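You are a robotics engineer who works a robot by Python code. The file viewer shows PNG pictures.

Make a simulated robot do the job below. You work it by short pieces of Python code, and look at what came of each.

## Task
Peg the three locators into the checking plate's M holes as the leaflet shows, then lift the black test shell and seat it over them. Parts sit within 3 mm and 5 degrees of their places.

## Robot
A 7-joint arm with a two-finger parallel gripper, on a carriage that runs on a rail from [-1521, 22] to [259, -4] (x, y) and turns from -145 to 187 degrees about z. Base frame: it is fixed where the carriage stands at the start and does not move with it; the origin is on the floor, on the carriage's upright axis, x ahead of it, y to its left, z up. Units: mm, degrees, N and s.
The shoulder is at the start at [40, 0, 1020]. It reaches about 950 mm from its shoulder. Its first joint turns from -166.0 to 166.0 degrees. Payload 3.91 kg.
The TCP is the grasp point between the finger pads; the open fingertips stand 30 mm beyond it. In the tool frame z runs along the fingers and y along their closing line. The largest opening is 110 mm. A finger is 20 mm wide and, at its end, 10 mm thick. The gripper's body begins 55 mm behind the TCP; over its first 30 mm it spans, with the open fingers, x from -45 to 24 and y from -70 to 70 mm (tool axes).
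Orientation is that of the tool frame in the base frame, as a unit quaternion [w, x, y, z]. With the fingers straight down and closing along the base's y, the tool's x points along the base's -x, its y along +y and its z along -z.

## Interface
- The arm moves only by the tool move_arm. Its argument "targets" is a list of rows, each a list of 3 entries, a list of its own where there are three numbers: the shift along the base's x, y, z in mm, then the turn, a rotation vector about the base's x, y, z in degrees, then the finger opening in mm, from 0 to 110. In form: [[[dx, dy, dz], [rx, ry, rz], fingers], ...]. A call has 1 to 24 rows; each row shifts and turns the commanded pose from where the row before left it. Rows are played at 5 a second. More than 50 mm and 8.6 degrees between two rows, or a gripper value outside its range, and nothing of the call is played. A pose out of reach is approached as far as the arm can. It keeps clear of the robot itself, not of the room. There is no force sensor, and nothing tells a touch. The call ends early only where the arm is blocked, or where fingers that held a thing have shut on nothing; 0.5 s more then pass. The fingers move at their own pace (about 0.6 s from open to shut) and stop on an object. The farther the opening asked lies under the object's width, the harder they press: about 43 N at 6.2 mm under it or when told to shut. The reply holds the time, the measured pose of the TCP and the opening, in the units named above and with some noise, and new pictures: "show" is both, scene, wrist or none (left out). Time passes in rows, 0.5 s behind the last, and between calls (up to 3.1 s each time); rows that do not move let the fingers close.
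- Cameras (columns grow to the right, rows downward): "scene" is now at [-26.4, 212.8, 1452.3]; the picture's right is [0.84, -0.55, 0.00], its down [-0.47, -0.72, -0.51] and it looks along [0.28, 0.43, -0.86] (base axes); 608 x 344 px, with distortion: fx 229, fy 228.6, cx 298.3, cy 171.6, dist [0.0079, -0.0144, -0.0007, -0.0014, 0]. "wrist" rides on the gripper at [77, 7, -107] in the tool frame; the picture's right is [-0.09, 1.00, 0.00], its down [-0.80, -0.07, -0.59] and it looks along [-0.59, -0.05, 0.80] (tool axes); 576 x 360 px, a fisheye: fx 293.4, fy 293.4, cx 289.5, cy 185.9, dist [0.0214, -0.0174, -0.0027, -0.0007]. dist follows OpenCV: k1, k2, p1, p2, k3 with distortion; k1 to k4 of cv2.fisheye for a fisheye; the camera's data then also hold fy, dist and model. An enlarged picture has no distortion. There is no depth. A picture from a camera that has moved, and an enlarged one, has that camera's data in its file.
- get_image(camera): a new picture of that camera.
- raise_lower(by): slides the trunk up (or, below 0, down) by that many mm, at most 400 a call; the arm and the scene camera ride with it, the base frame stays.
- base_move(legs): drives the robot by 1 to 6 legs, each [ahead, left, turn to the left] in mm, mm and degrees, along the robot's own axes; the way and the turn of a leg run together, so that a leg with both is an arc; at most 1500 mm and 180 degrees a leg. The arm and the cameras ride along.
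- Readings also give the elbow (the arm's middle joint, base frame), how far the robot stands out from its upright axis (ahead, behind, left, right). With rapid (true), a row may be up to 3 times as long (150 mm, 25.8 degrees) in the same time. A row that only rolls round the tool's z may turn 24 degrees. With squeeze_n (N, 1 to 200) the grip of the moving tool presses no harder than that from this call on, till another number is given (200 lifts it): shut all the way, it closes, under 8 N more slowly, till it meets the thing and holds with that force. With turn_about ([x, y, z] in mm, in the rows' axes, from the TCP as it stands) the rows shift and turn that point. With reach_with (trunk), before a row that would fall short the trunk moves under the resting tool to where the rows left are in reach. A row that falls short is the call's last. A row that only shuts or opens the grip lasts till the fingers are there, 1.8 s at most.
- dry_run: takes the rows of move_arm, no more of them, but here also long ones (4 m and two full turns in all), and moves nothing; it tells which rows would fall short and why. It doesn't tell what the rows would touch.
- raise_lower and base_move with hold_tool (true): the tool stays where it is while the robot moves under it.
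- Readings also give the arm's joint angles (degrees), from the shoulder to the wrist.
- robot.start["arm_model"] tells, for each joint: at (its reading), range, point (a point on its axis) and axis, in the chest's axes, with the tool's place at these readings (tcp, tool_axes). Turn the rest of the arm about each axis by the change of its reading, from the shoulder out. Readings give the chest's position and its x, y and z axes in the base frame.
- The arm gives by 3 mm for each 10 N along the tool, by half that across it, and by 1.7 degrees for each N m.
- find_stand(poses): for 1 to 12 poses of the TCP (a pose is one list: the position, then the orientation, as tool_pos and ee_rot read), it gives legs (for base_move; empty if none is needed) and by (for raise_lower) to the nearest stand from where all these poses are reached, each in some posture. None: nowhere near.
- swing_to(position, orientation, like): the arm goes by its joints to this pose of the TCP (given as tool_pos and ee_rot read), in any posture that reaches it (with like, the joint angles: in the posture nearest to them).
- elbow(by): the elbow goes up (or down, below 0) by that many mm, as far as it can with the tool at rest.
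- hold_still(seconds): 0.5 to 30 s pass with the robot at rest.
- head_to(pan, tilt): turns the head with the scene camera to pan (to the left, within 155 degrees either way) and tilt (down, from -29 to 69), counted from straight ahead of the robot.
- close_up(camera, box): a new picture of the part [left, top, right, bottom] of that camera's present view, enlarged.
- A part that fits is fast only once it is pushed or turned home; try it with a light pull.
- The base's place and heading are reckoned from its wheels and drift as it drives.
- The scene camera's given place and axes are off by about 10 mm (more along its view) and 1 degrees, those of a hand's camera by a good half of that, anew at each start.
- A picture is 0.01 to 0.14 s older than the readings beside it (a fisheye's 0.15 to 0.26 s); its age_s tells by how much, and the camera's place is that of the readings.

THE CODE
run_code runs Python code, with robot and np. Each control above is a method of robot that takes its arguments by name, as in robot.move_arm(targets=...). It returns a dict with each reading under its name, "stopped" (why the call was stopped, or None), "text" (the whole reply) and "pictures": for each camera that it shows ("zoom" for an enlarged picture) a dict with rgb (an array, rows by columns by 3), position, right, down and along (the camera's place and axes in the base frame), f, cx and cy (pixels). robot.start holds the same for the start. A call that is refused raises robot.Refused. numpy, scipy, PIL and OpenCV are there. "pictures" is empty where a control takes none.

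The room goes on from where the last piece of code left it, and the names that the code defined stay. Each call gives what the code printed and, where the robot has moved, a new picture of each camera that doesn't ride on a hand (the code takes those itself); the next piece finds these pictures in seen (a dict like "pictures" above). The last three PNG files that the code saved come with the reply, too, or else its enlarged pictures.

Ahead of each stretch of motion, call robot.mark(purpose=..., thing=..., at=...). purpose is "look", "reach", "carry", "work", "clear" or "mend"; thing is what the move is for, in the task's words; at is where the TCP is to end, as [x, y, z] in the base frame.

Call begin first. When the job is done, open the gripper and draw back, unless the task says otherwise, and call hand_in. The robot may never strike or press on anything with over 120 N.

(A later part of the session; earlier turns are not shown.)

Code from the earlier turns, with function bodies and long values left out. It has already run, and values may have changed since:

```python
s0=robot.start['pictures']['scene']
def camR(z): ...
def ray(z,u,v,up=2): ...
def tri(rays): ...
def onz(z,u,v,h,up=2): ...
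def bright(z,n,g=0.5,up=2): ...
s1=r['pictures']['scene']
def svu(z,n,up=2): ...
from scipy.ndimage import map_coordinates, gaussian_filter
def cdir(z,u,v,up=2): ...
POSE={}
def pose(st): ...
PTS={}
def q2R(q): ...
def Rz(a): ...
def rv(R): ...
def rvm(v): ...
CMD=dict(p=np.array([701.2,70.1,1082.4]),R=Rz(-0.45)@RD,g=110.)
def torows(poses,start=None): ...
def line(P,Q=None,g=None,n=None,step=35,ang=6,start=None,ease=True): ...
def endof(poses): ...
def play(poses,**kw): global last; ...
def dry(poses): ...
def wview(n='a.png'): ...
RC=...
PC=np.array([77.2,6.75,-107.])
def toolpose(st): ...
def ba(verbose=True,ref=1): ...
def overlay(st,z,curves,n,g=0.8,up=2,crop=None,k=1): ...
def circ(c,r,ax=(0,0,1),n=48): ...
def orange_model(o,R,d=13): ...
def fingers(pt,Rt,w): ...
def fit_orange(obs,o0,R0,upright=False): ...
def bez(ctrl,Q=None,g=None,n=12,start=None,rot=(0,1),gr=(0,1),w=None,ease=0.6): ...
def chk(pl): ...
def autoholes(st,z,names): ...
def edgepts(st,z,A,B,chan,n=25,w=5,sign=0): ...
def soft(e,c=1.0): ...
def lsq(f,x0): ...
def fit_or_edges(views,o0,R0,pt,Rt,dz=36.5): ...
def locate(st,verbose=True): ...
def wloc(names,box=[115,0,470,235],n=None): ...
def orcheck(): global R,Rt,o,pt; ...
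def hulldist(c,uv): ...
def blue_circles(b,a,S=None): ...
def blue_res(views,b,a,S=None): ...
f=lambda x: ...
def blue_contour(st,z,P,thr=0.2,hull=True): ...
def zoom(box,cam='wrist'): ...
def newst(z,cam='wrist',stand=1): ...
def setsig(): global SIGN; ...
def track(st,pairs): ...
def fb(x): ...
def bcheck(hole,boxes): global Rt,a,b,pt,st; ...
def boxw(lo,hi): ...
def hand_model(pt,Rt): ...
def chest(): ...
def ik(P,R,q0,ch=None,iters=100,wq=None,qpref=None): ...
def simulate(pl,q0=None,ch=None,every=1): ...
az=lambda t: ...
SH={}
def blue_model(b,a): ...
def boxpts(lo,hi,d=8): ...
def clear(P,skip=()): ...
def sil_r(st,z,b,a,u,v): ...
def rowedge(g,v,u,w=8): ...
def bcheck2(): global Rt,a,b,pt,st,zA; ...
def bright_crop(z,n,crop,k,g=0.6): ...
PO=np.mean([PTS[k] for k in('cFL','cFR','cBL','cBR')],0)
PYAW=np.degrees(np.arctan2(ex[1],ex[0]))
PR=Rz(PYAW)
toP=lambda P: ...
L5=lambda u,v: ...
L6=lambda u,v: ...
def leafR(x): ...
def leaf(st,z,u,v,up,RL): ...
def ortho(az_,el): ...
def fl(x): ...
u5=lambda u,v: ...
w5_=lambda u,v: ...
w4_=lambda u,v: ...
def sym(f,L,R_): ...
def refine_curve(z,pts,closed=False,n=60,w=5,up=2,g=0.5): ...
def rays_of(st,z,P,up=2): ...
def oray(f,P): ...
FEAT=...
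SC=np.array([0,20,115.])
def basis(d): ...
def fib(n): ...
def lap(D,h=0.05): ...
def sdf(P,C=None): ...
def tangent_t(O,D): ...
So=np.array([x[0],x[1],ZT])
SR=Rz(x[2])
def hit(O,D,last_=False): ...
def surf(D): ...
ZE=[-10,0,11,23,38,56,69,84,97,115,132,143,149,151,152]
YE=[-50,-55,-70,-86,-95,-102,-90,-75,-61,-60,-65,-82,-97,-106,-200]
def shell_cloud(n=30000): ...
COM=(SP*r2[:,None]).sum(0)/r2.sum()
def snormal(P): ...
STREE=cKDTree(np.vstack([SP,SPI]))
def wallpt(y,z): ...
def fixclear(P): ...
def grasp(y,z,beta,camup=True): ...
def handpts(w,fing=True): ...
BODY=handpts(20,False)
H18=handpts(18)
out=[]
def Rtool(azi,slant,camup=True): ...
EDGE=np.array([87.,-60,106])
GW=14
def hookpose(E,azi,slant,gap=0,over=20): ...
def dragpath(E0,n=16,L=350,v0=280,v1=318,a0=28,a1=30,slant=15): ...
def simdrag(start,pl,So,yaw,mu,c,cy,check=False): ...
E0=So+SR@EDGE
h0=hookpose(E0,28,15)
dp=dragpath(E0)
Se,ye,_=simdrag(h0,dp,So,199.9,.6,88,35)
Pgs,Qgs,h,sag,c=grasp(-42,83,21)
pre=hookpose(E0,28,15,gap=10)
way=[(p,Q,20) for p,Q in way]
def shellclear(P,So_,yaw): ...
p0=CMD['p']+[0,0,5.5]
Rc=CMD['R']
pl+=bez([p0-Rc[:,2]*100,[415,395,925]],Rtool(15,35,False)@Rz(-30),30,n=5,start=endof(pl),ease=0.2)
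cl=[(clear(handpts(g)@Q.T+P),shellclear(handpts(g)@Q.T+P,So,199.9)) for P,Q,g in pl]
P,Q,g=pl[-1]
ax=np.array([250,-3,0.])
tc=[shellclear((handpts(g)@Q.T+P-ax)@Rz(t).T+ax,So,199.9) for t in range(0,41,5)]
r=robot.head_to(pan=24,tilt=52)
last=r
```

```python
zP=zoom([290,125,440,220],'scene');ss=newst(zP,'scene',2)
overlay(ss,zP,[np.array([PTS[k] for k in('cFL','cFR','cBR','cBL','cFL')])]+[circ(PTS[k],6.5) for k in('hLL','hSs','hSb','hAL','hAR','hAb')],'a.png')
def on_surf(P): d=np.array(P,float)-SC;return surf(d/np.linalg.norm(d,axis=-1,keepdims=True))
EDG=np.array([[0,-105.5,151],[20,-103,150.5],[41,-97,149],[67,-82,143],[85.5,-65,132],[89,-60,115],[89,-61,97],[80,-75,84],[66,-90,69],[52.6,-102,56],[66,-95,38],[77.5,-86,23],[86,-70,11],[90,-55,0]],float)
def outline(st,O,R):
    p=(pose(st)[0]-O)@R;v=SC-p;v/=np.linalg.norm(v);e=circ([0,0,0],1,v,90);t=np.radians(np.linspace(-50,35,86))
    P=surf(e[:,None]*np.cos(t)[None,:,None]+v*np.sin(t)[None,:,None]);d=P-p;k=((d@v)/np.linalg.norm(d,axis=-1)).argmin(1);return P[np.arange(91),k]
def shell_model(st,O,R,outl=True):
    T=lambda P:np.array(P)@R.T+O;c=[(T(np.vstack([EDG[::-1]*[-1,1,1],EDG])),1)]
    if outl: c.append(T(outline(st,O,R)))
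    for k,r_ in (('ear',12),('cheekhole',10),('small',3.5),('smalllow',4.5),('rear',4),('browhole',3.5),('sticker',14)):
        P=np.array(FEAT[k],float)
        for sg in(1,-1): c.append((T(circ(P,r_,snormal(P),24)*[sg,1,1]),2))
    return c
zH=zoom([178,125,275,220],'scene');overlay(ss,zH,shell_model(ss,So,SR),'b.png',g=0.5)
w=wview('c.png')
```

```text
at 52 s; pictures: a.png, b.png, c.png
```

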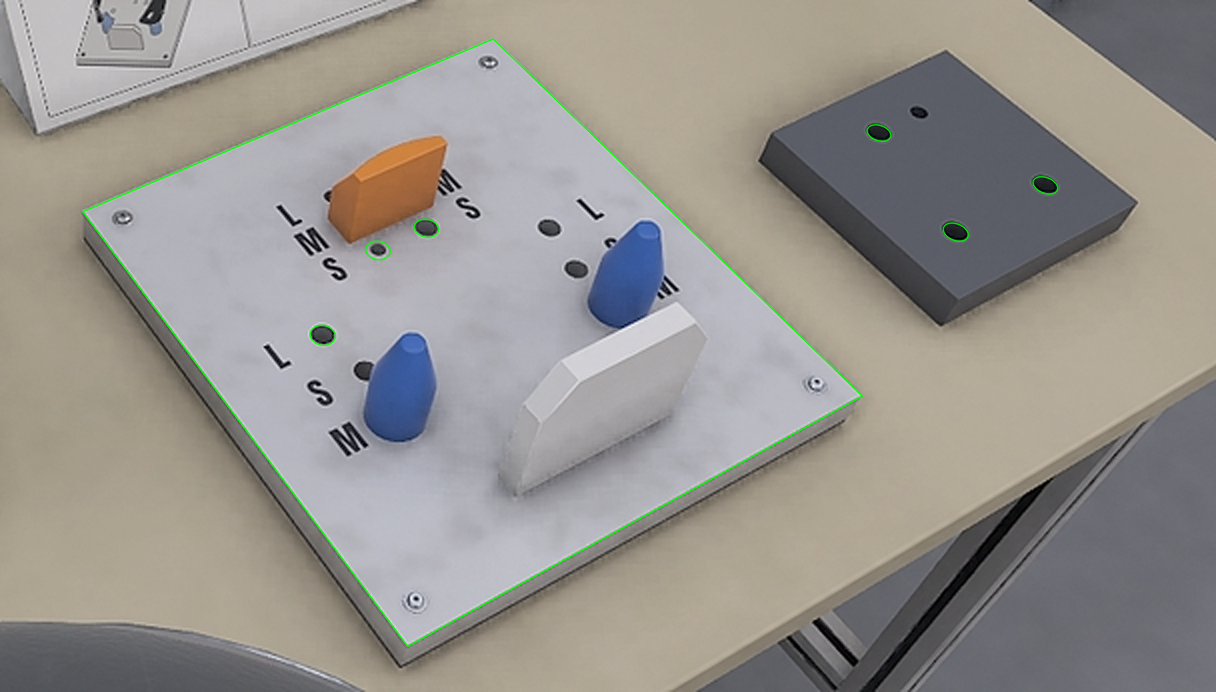

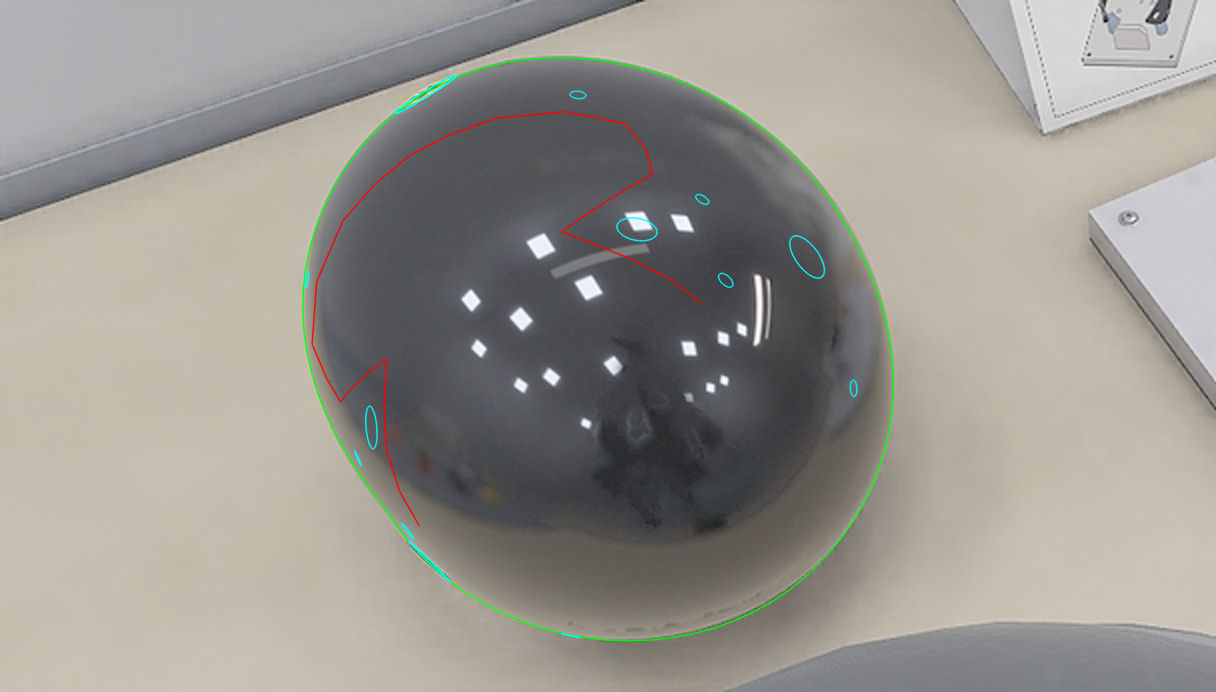

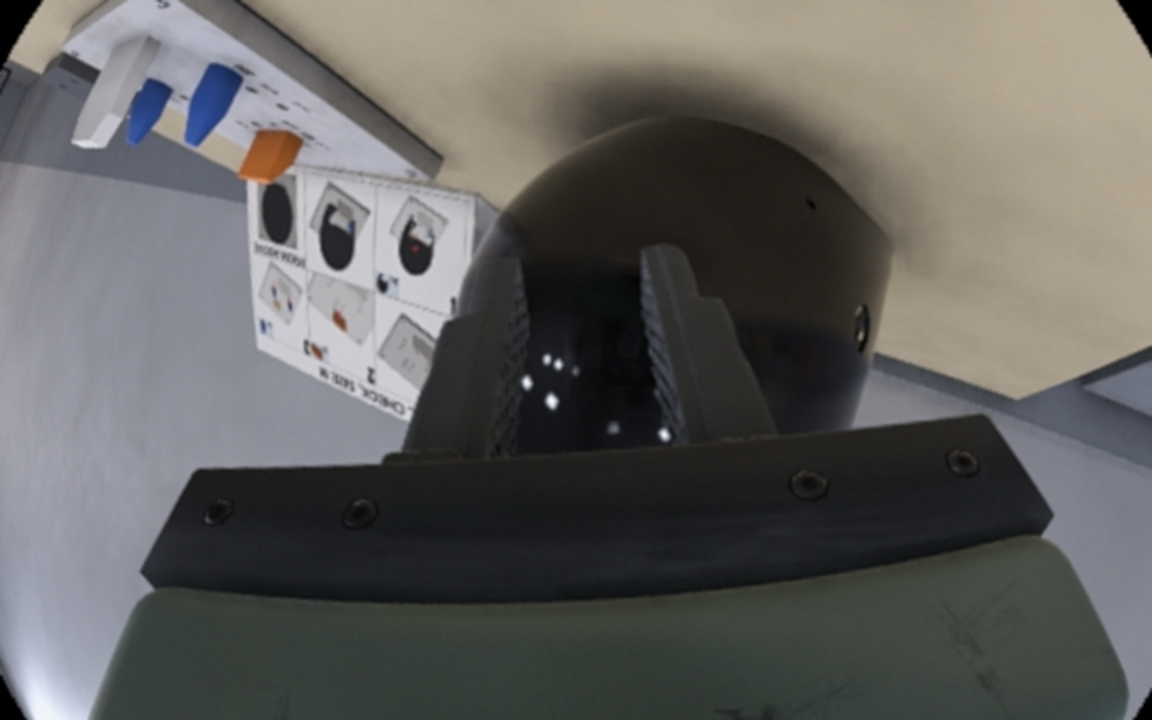

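```python
zW=zoom([225,45,460,225]);stW=newst(zW,'wrist',2);SH[stW]=zW;SH[ss]=zH;stH=ss
pt,Rt=toolpose(stW);print(pt,last['tool_pos'],rv(Rt@q2R(last['ee_rot']).T))
CMD['p']=(pt+np.array(last['tool_pos']))/2;CMD['R']=q2R(last['ee_rot'])
A0=25;Pp,Qp=hookpose(E0,A0,15,gap=12,over=-22)
pl=bez([[30,420,925],[-20,600,915],Pp],Qp,GW,n=20,ease=0.4);chk(pl)
print([shellclear(handpts(g)@Q.T+P,So,199.9) for P,Q,g in pl]);simulate(pl,every=4)
h0=hookpose(E0,A0,15);dp=dragpath(E0,n=16,L=320,v0=278,v1=314,a0=A0,a1=28)
r=dry(pl+[(*hookpose(E0,A0,15,gap=10),GW),dp[5],dp[10],dp[-1]])
```

```text
[149.7 417.4 925.7] [149.0, 417.8, 925.4] [0.23 0.17 0.06]
20 max step 20.6 max turn 8.1
[72, 74, 73, 73, 71, 69, 67, 65, 62, 57, 53, 50, 47, 46, 43, 37, 32, 28, 24, 21]
0 [138. 418. 925.] [-98.  23.   0. 131. -78.  55. 113.] 
4 [ 82. 442. 924.] [-97.  30.   4. 116. -65.  64.  77.] 
8 [ 34. 502. 919.] [-94.  43.   7.  94. -60.  77.  37.] 
12 [ 12. 580. 913.] [-93.  58.   8.  69. -63.  90.  -4.] 
16 [ 16. 651. 904.] [-92.  72.   6.  45. -71.  96. -43.] 
19 [ 30. 687. 898.] [-90.  79.   4.  34. -75.  95. -65.] 
every row is in reach
at 52 s; pictures: scene, 188_zoom.png
```

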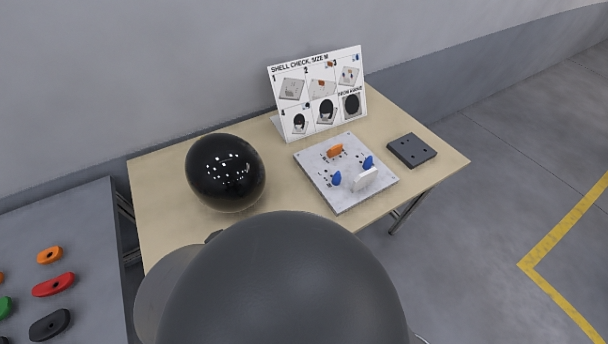

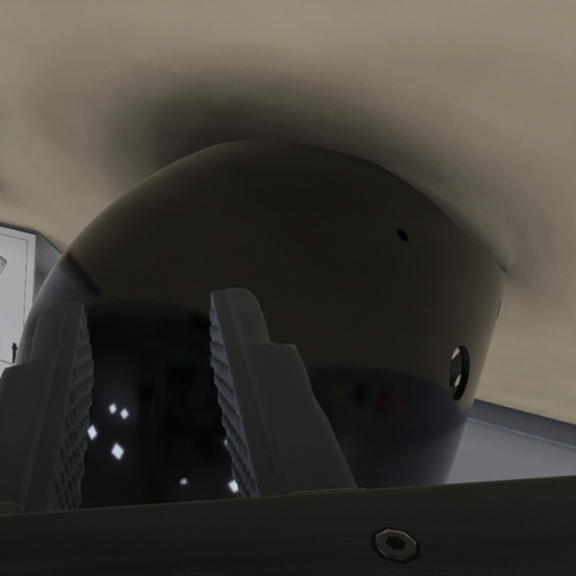

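```python
def fullray(st,z,u,v): return pose(st)[0],pose(st)[1]@camR(z).T@ray(z,u,v,1)[1]
nb=tri([fullray('s0',s0,150,141),fullray('s1',s1,78,171)]);print(nb);assert nb[0][2]<830
robot.mark(purpose='reach',thing='black test shell',at=h0[0].round(1).tolist())
play(pl)
w=wview('a.png')
zW=zoom([170,40,450,230]);stW=newst(zW,'wrist',2);SH[stW]=zW;print(stW,toolpose(stW)[0])
overlay(stW,zW,shell_model(stW,So,SR),'b.png',g=0.5)
```

```text
(array([-193.59,  983.69,  740.25]), [np.float64(1.0454163767252656), np.float64(1.0425761849383923)])
t 56.8 stopped None | pos [32.7, 687.2, 896.7] err [ 2.27  0.18 -1.76] roterr [-0.37 -0.02 -0.23] grip 14.8 q [-90.3, 79.0, 3.2, 34.1, -74.6, 95.3, -64.8] chest [250.4, -4.0, 1019.6]
w40 [ 32.18 687.32 896.06]
at 57 s; pictures: scene, a.png, b.png
```

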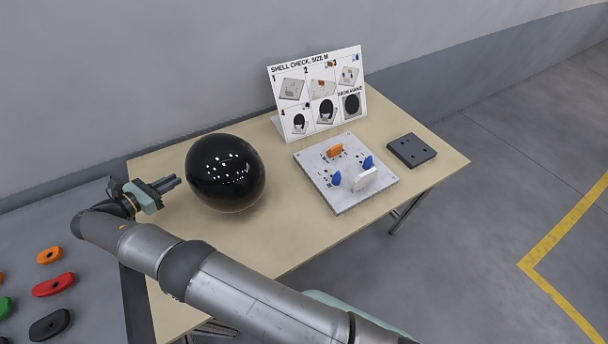

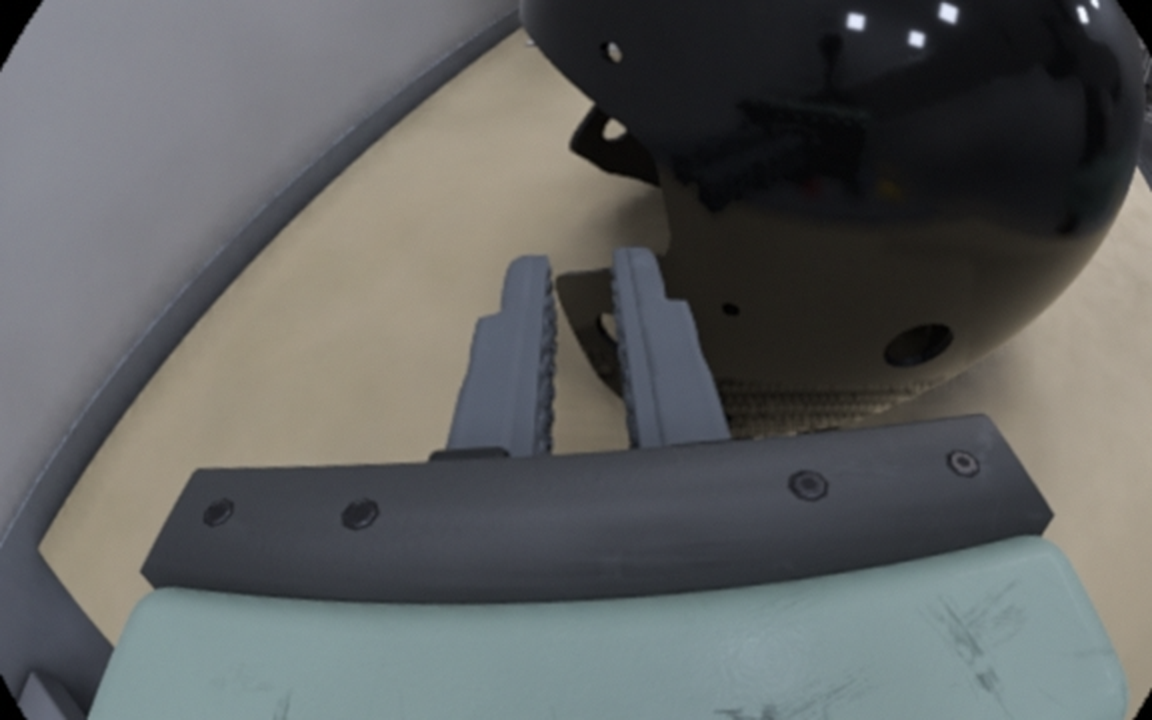

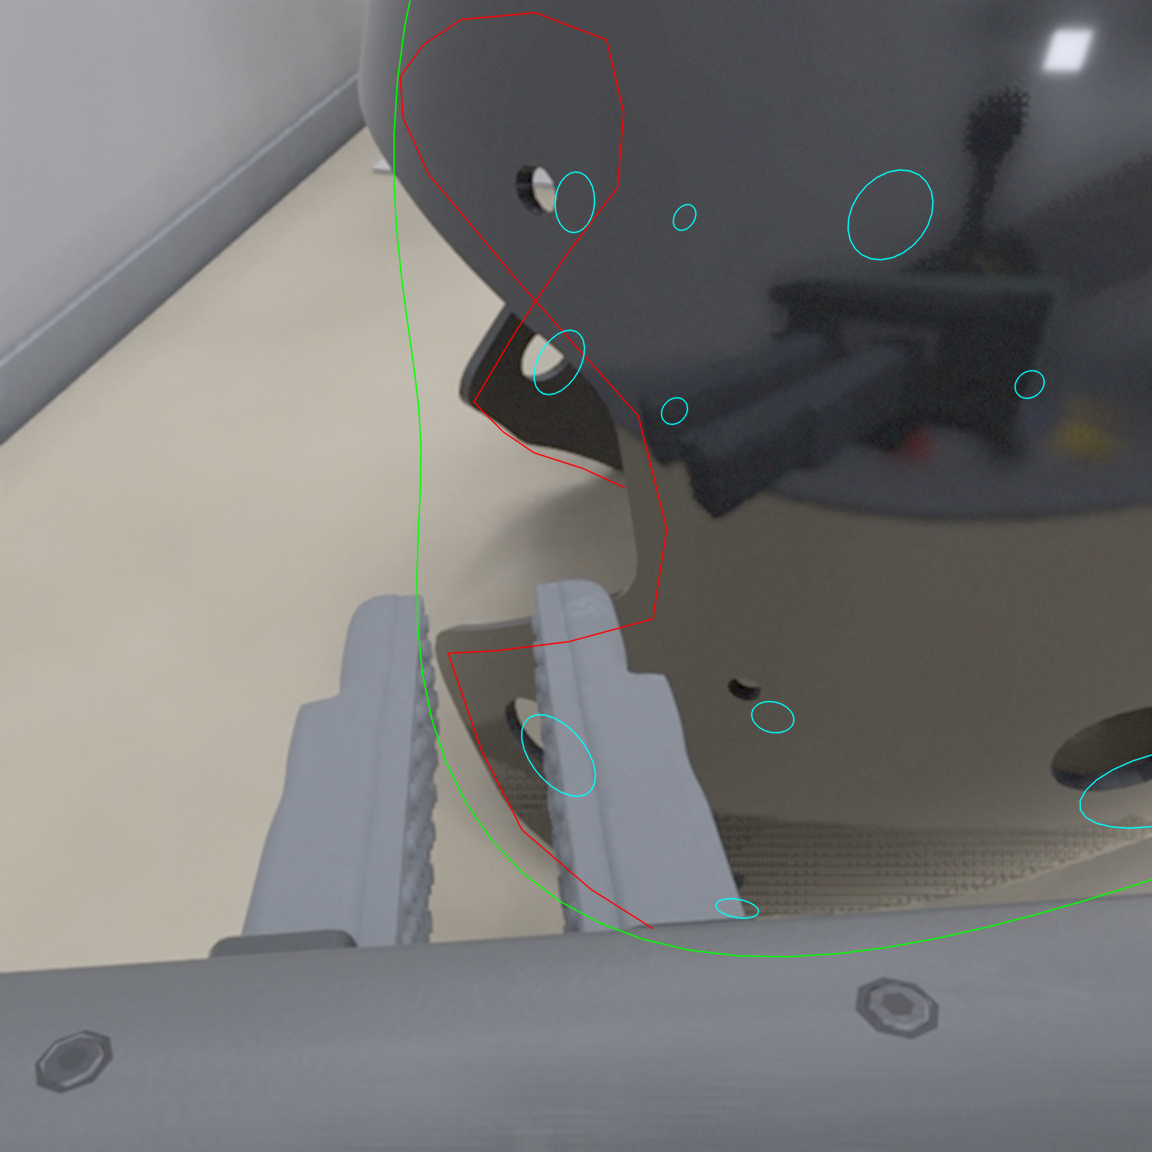

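```python
zE=zoom([430,145,490,200]);svu(zE,'c.png',1)
def darkblob(z,u,v,R):
    g=gaussian_filter(np.asarray(z['rgb']).astype(float).mean(2),1.5);return g
def locate_on_shell(st,obs,O,R,sr=0.4):
    POSE.pop(st,None);p0,R0=pose(st)
    def f(x):
        Rc=rvm(x[3:])@R0
        return np.concatenate([np.cross(O+R@(np.array(FEAT[k])*[sg,1,1])-p0-x[:3],Rc@d)/s_ for k,sg,d,s_ in obs]+[x[:3]/6,x[3:]/sr])
    s=lsq(f,np.zeros(6));POSE[st]=(p0+s.x[:3],rvm(s.x[3:])@R0);print(st,s.x,s.fun[:-6].round(1))
fd=lambda z,u,v,up=2:camR(z).T@ray(z,u,v,up)[1]
locate_on_shell(stW,[('browhole',1,cdir(zW,536,190),0.7),('small',1,cdir(zW,744,688),0.7),('ear',1,fd(w,918,345),0.7),('tip',1,cdir(zW,438,636),2),('tip',-1,cdir(zW,460,396),2)],So,SR)
overlay(stW,zW,shell_model(stW,So,SR),'a.png',g=0.5)
pt,Rt=toolpose(stW);print(pt,pt-CMD['p'])
zH=zoom([115,150,205,220],'scene');ss=newst(zH,'scene',2);overlay(ss,zH,fingers(pt,Rt,15)+[(boxw([-24,-62,-100],[24,62,-55])@Rt.T+pt,1)],'b.png',g=0.6)
```

```text
w40 [-5.21 -6.44  0.04  0.63  0.15 -0.39] [-0.   0.8  0.7  0.1  0.4  0.1 -0.6 -1.5 -0.1 -0.4  0.  -0.3 -0.2  0.5  0. ]
[ 26.97 681.42 896.32] [-3.46 -5.6  -2.14]
at 57 s; pictures: c.png, a.png, b.png
```

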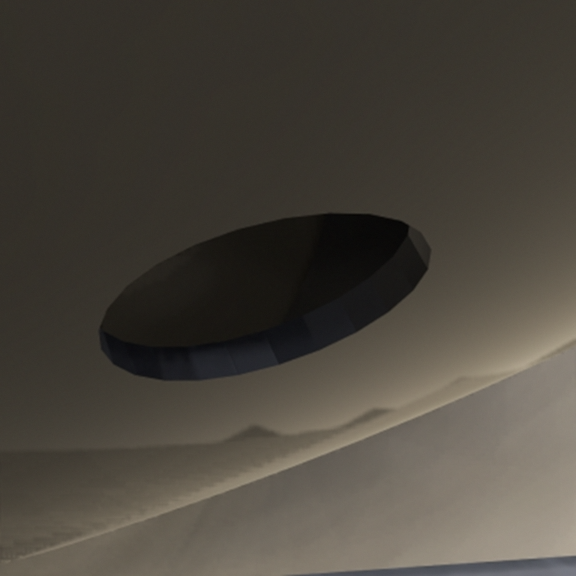

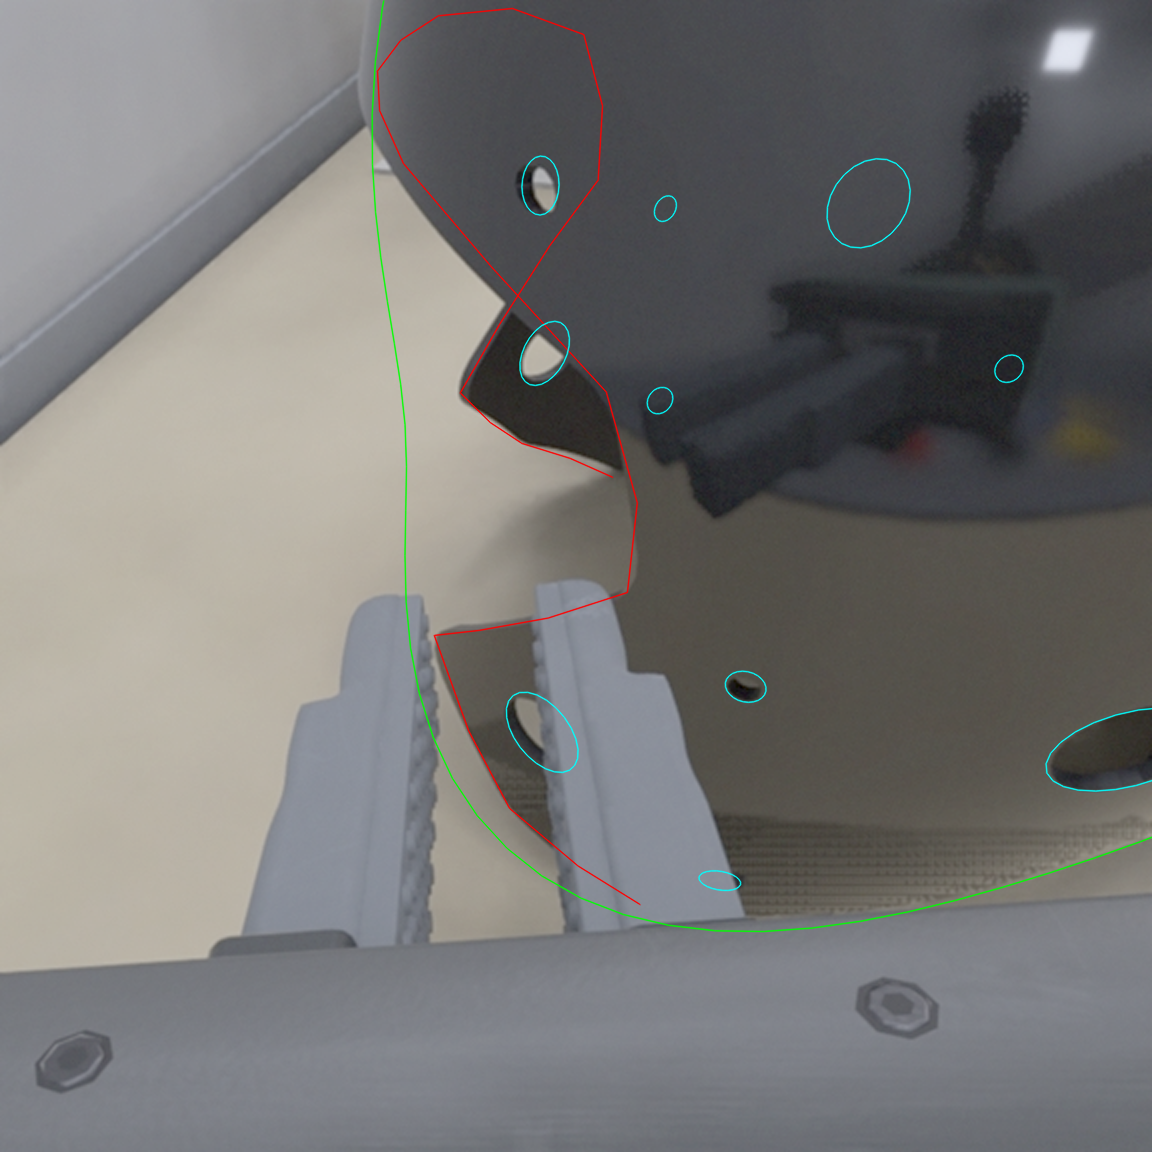

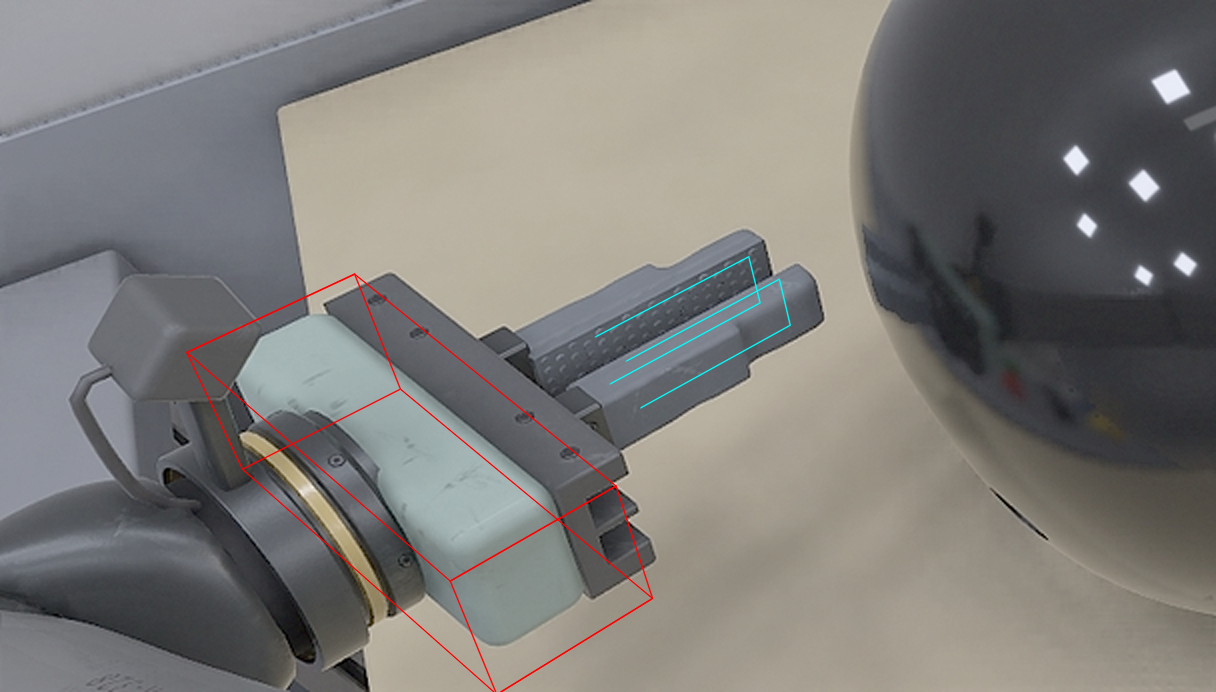

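```python
zH=zoom([178,125,275,220],'scene');ss=newst(zH,'scene',2);overlay(ss,zH,shell_model(ss,So,SR),'b.png',g=0.5);print(zH['position'],SH[stH]['position'])
POSE.pop(stW);pt,Rt=toolpose(stW)
zH2=zoom([115,150,205,220],'scene');overlay(ss,zH2,fingers(pt,Rt,15)+[(boxw([-24,-62,-100],[24,62,-55])@Rt.T+pt,1)],'a.png',g=0.6)
k='w39';overlay(k,SH[k],shell_model(k,So,SR),'c.png',g=0.5)
```

```text
[ 152.3  153.2 1462.8] [ 152.2  153.2 1462.7]
at 57 s; pictures: b.png, a.png, c.png
```

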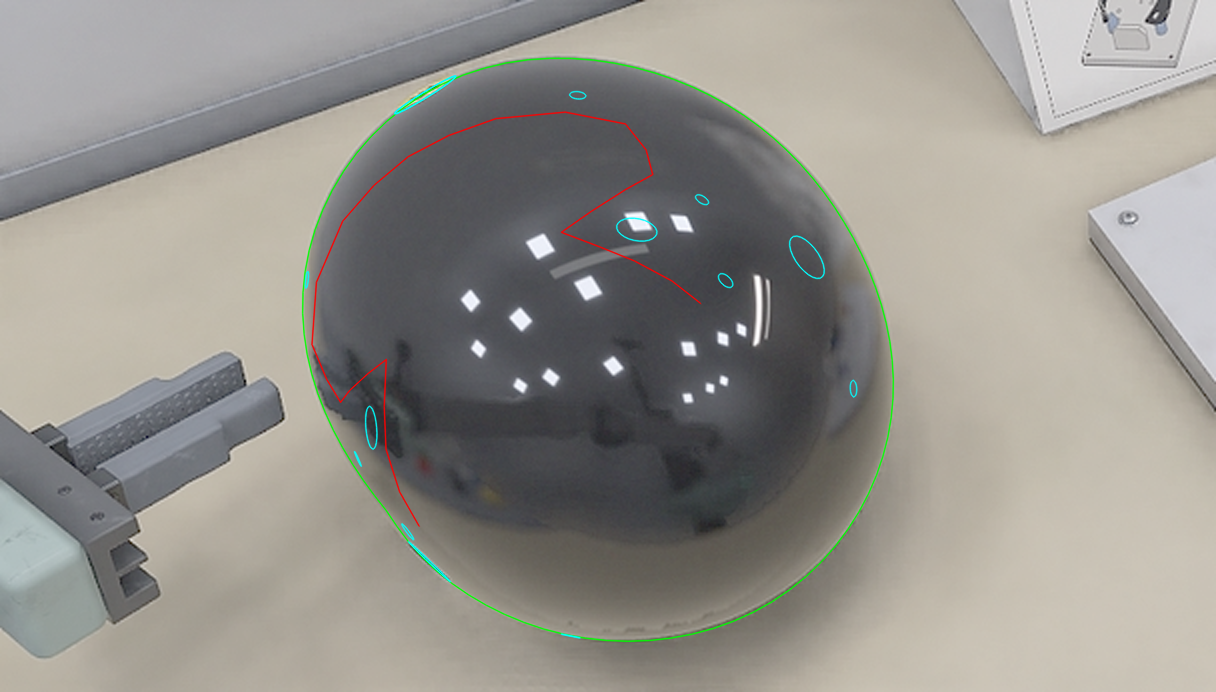

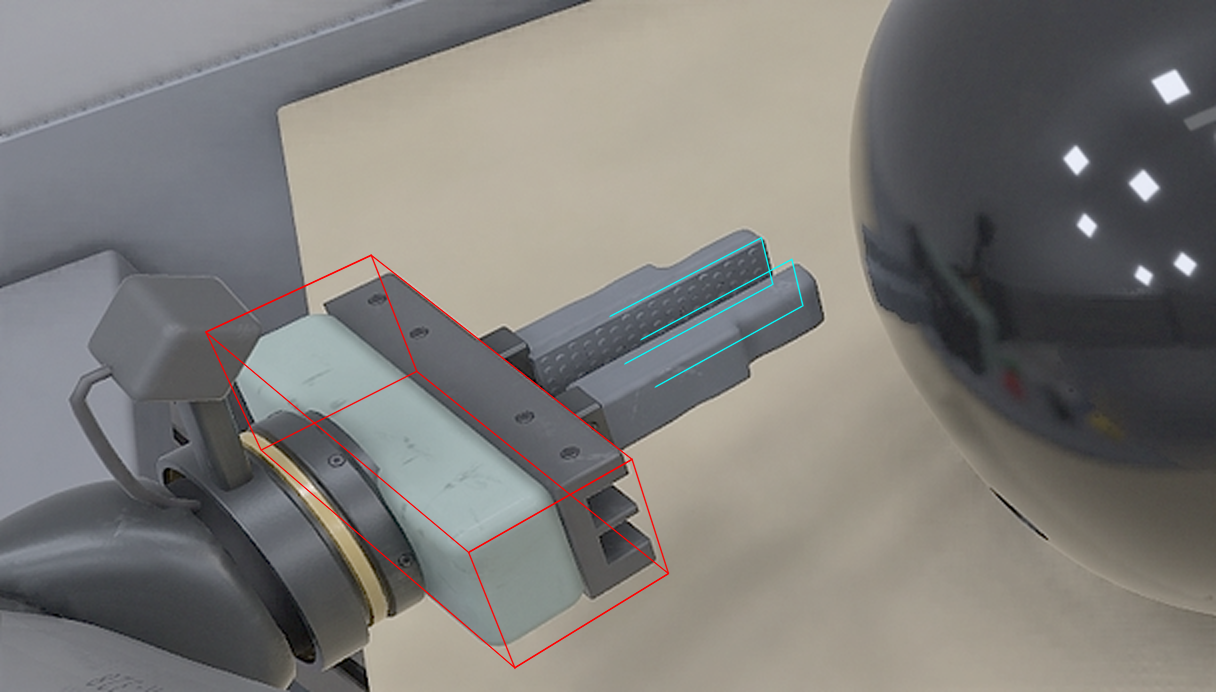

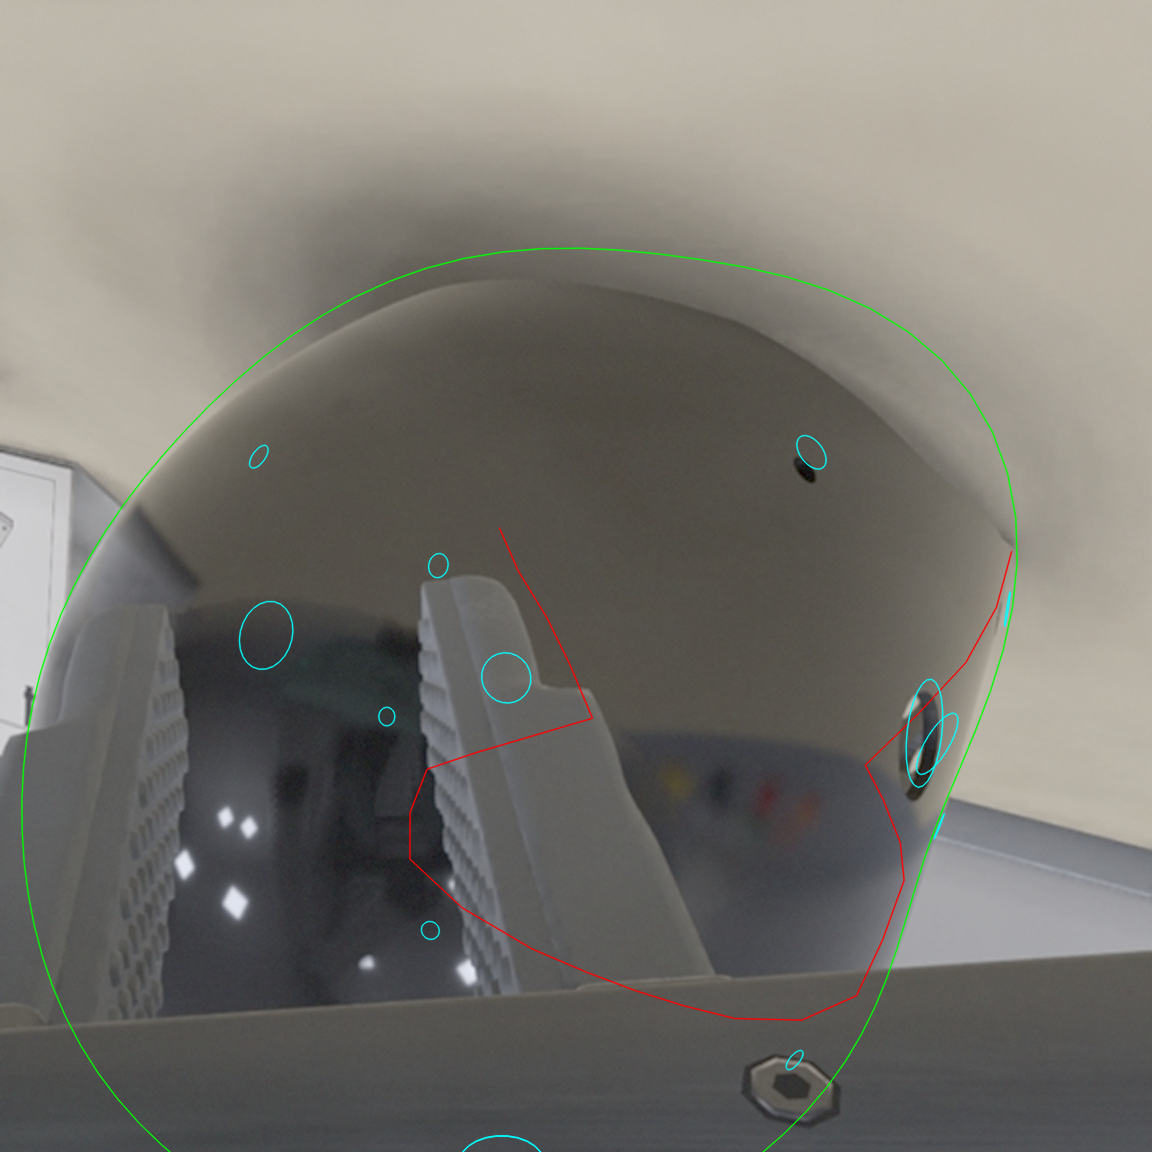

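```python
W40=dict(w=w,zW=zW,zE=zE)
CMD['p']=np.array([27.0,681.4,896.3])
dp=dragpath(E0,n=18,L=320,v0=278,v1=314,a0=A0,a1=28)
pl=[(*hookpose(E0,A0,15,gap=12,over=-6),GW),(*hookpose(E0,A0,15,gap=11,over=13),GW),(*hookpose(E0,A0,15,gap=2,over=20),GW)]+dp[:8];chk(pl)
print(simdrag(h0,dp,So,199.9,.6,88,35,True))
robot.mark(purpose='work',thing='black test shell',at=dp[-1][0].round(1).tolist())
play(pl)
S1,y1,_=simdrag(h0,dp[:8],So,199.9,.6,88,35)
w=wview('a.png')
zH=zoom([165,135,285,245],'scene');ss=newst(zH,'scene',2);overlay(ss,zH,shell_model(ss,S1,Rz(y1)),'b.png',g=0.5)
```

```text
11 max step 21.3 max turn 0.2
(array([217.33, 488.66, 779.  ]), np.float64(292.6650858383771), [(3, 20, 35), (7, 20, 38), (11, 20, 42), (16, 20, 46), (21, 20, 50), (27, 20, 54), (33, 20, 56), (39, 20, 57), (46, 20, 56), (52, 20, 54), (59, 20, 51), (65, 20, 48), (70, 20, 44), (76, 20, 38), (81, 20, 34), (85, 20, 28), (89, 20, 24), (93, 20, 19)])
t 59.6 stopped None | pos [99.1, 560.6, 889.0] err [2.45 4.1  1.41] roterr [-0.12  0.15 -0.01] grip 14.7 q [-90.1, 55.0, 4.9, 88.1, -74.1, 87.9, -35.4] chest [250.3, -4.0, 1019.7]
at 60 s; pictures: scene, a.png, b.png
```

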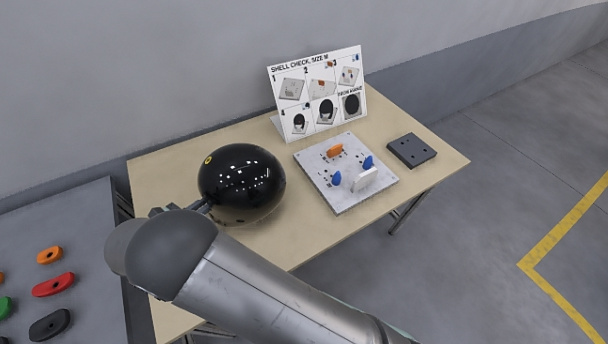

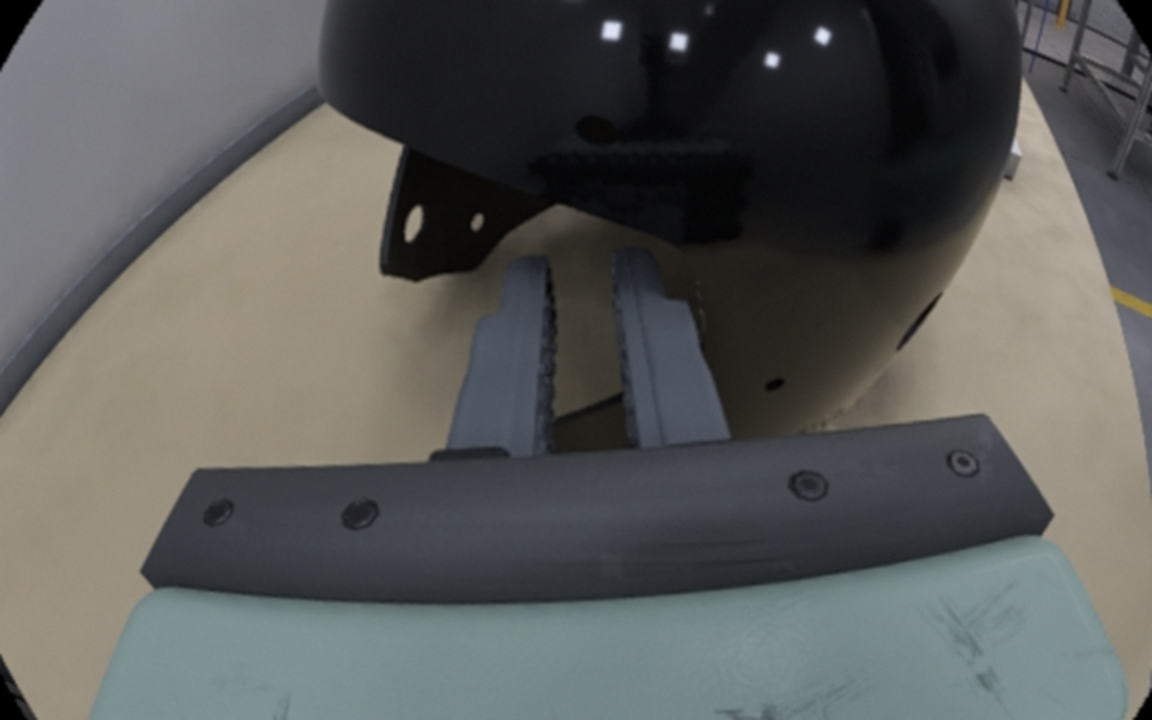

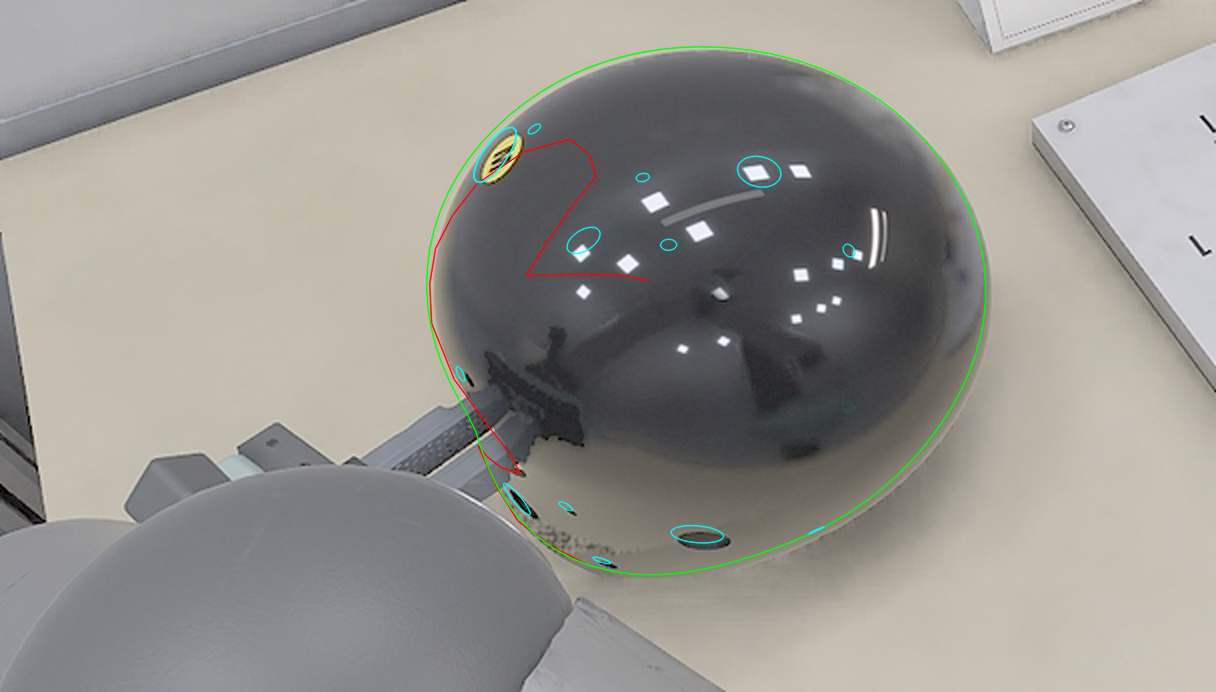

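```python
M1=dict(ss=ss,zH=zH,zW=zoom([150,20,480,230]));M1['st']=newst(M1['zW'],'wrist',2)
play(dp[8:])
S2,y2,_=simdrag(h0,dp,So,199.9,.6,88,35)
w=wview('a.png')
```

```text
t 62.1 stopped None | pos [182.8, 403.0, 888.4] err [3.86 6.15 0.81] roterr [ 0.21  0.2  -0.38] grip 14.7 q [-92.3, 41.1, 6.9, 125.2, -73.5, 83.1, -12.1] chest [250.3, -3.9, 1019.7]
at 62 s; pictures: scene, a.png
```

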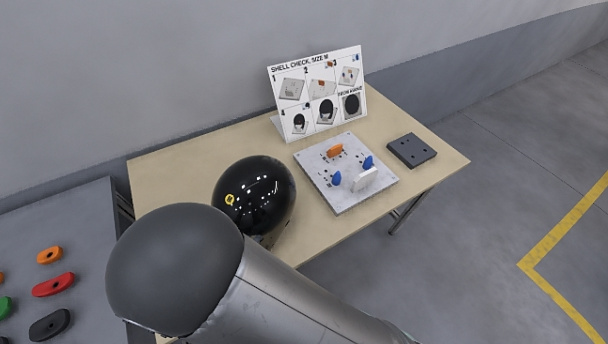

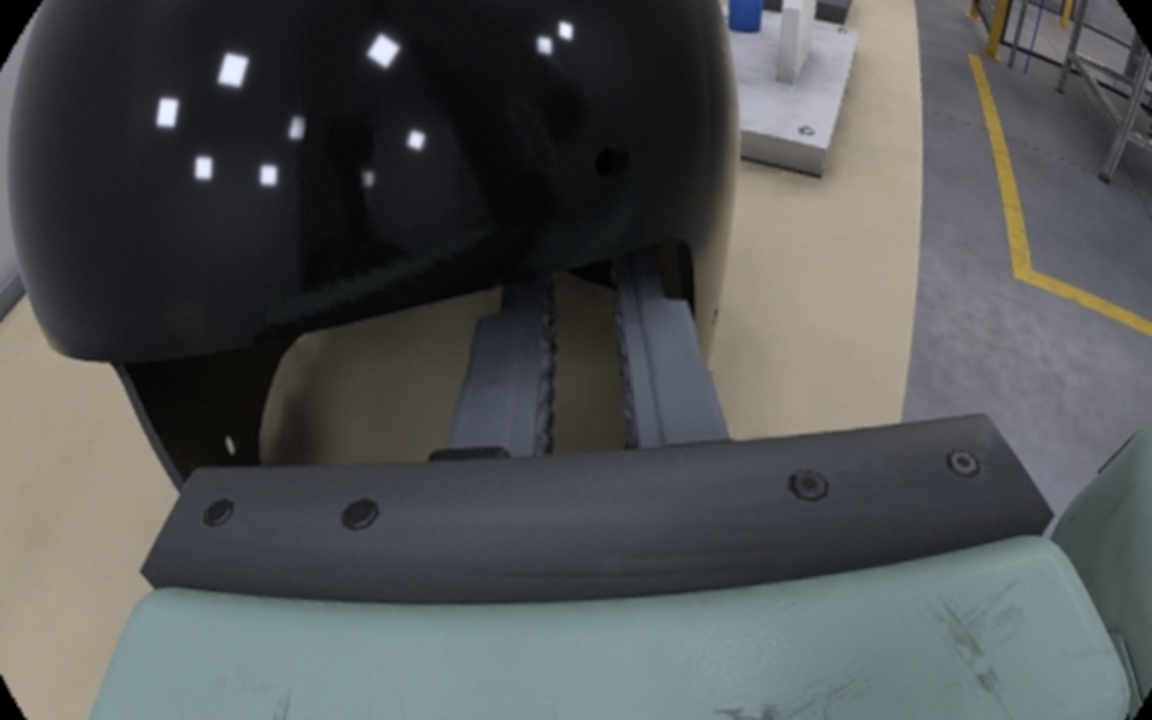

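```python
M2=dict(zH=zoom([200,150,305,255],'scene'),zW=zoom([120,5,450,230]),w=w);M2['ss']=newst(M2['zH'],'scene',2);M2['st']=newst(M2['zW'],'wrist',2)
overlay(M2['ss'],M2['zH'],shell_model(M2['ss'],S2,Rz(y2)),'a.png',g=0.45)
bright(M2['zW'],'b.png',0.4);bright(M1['zW'],'c.png',0.4)
```

```text
at 62 s; pictures: a.png, b.png, c.png
```

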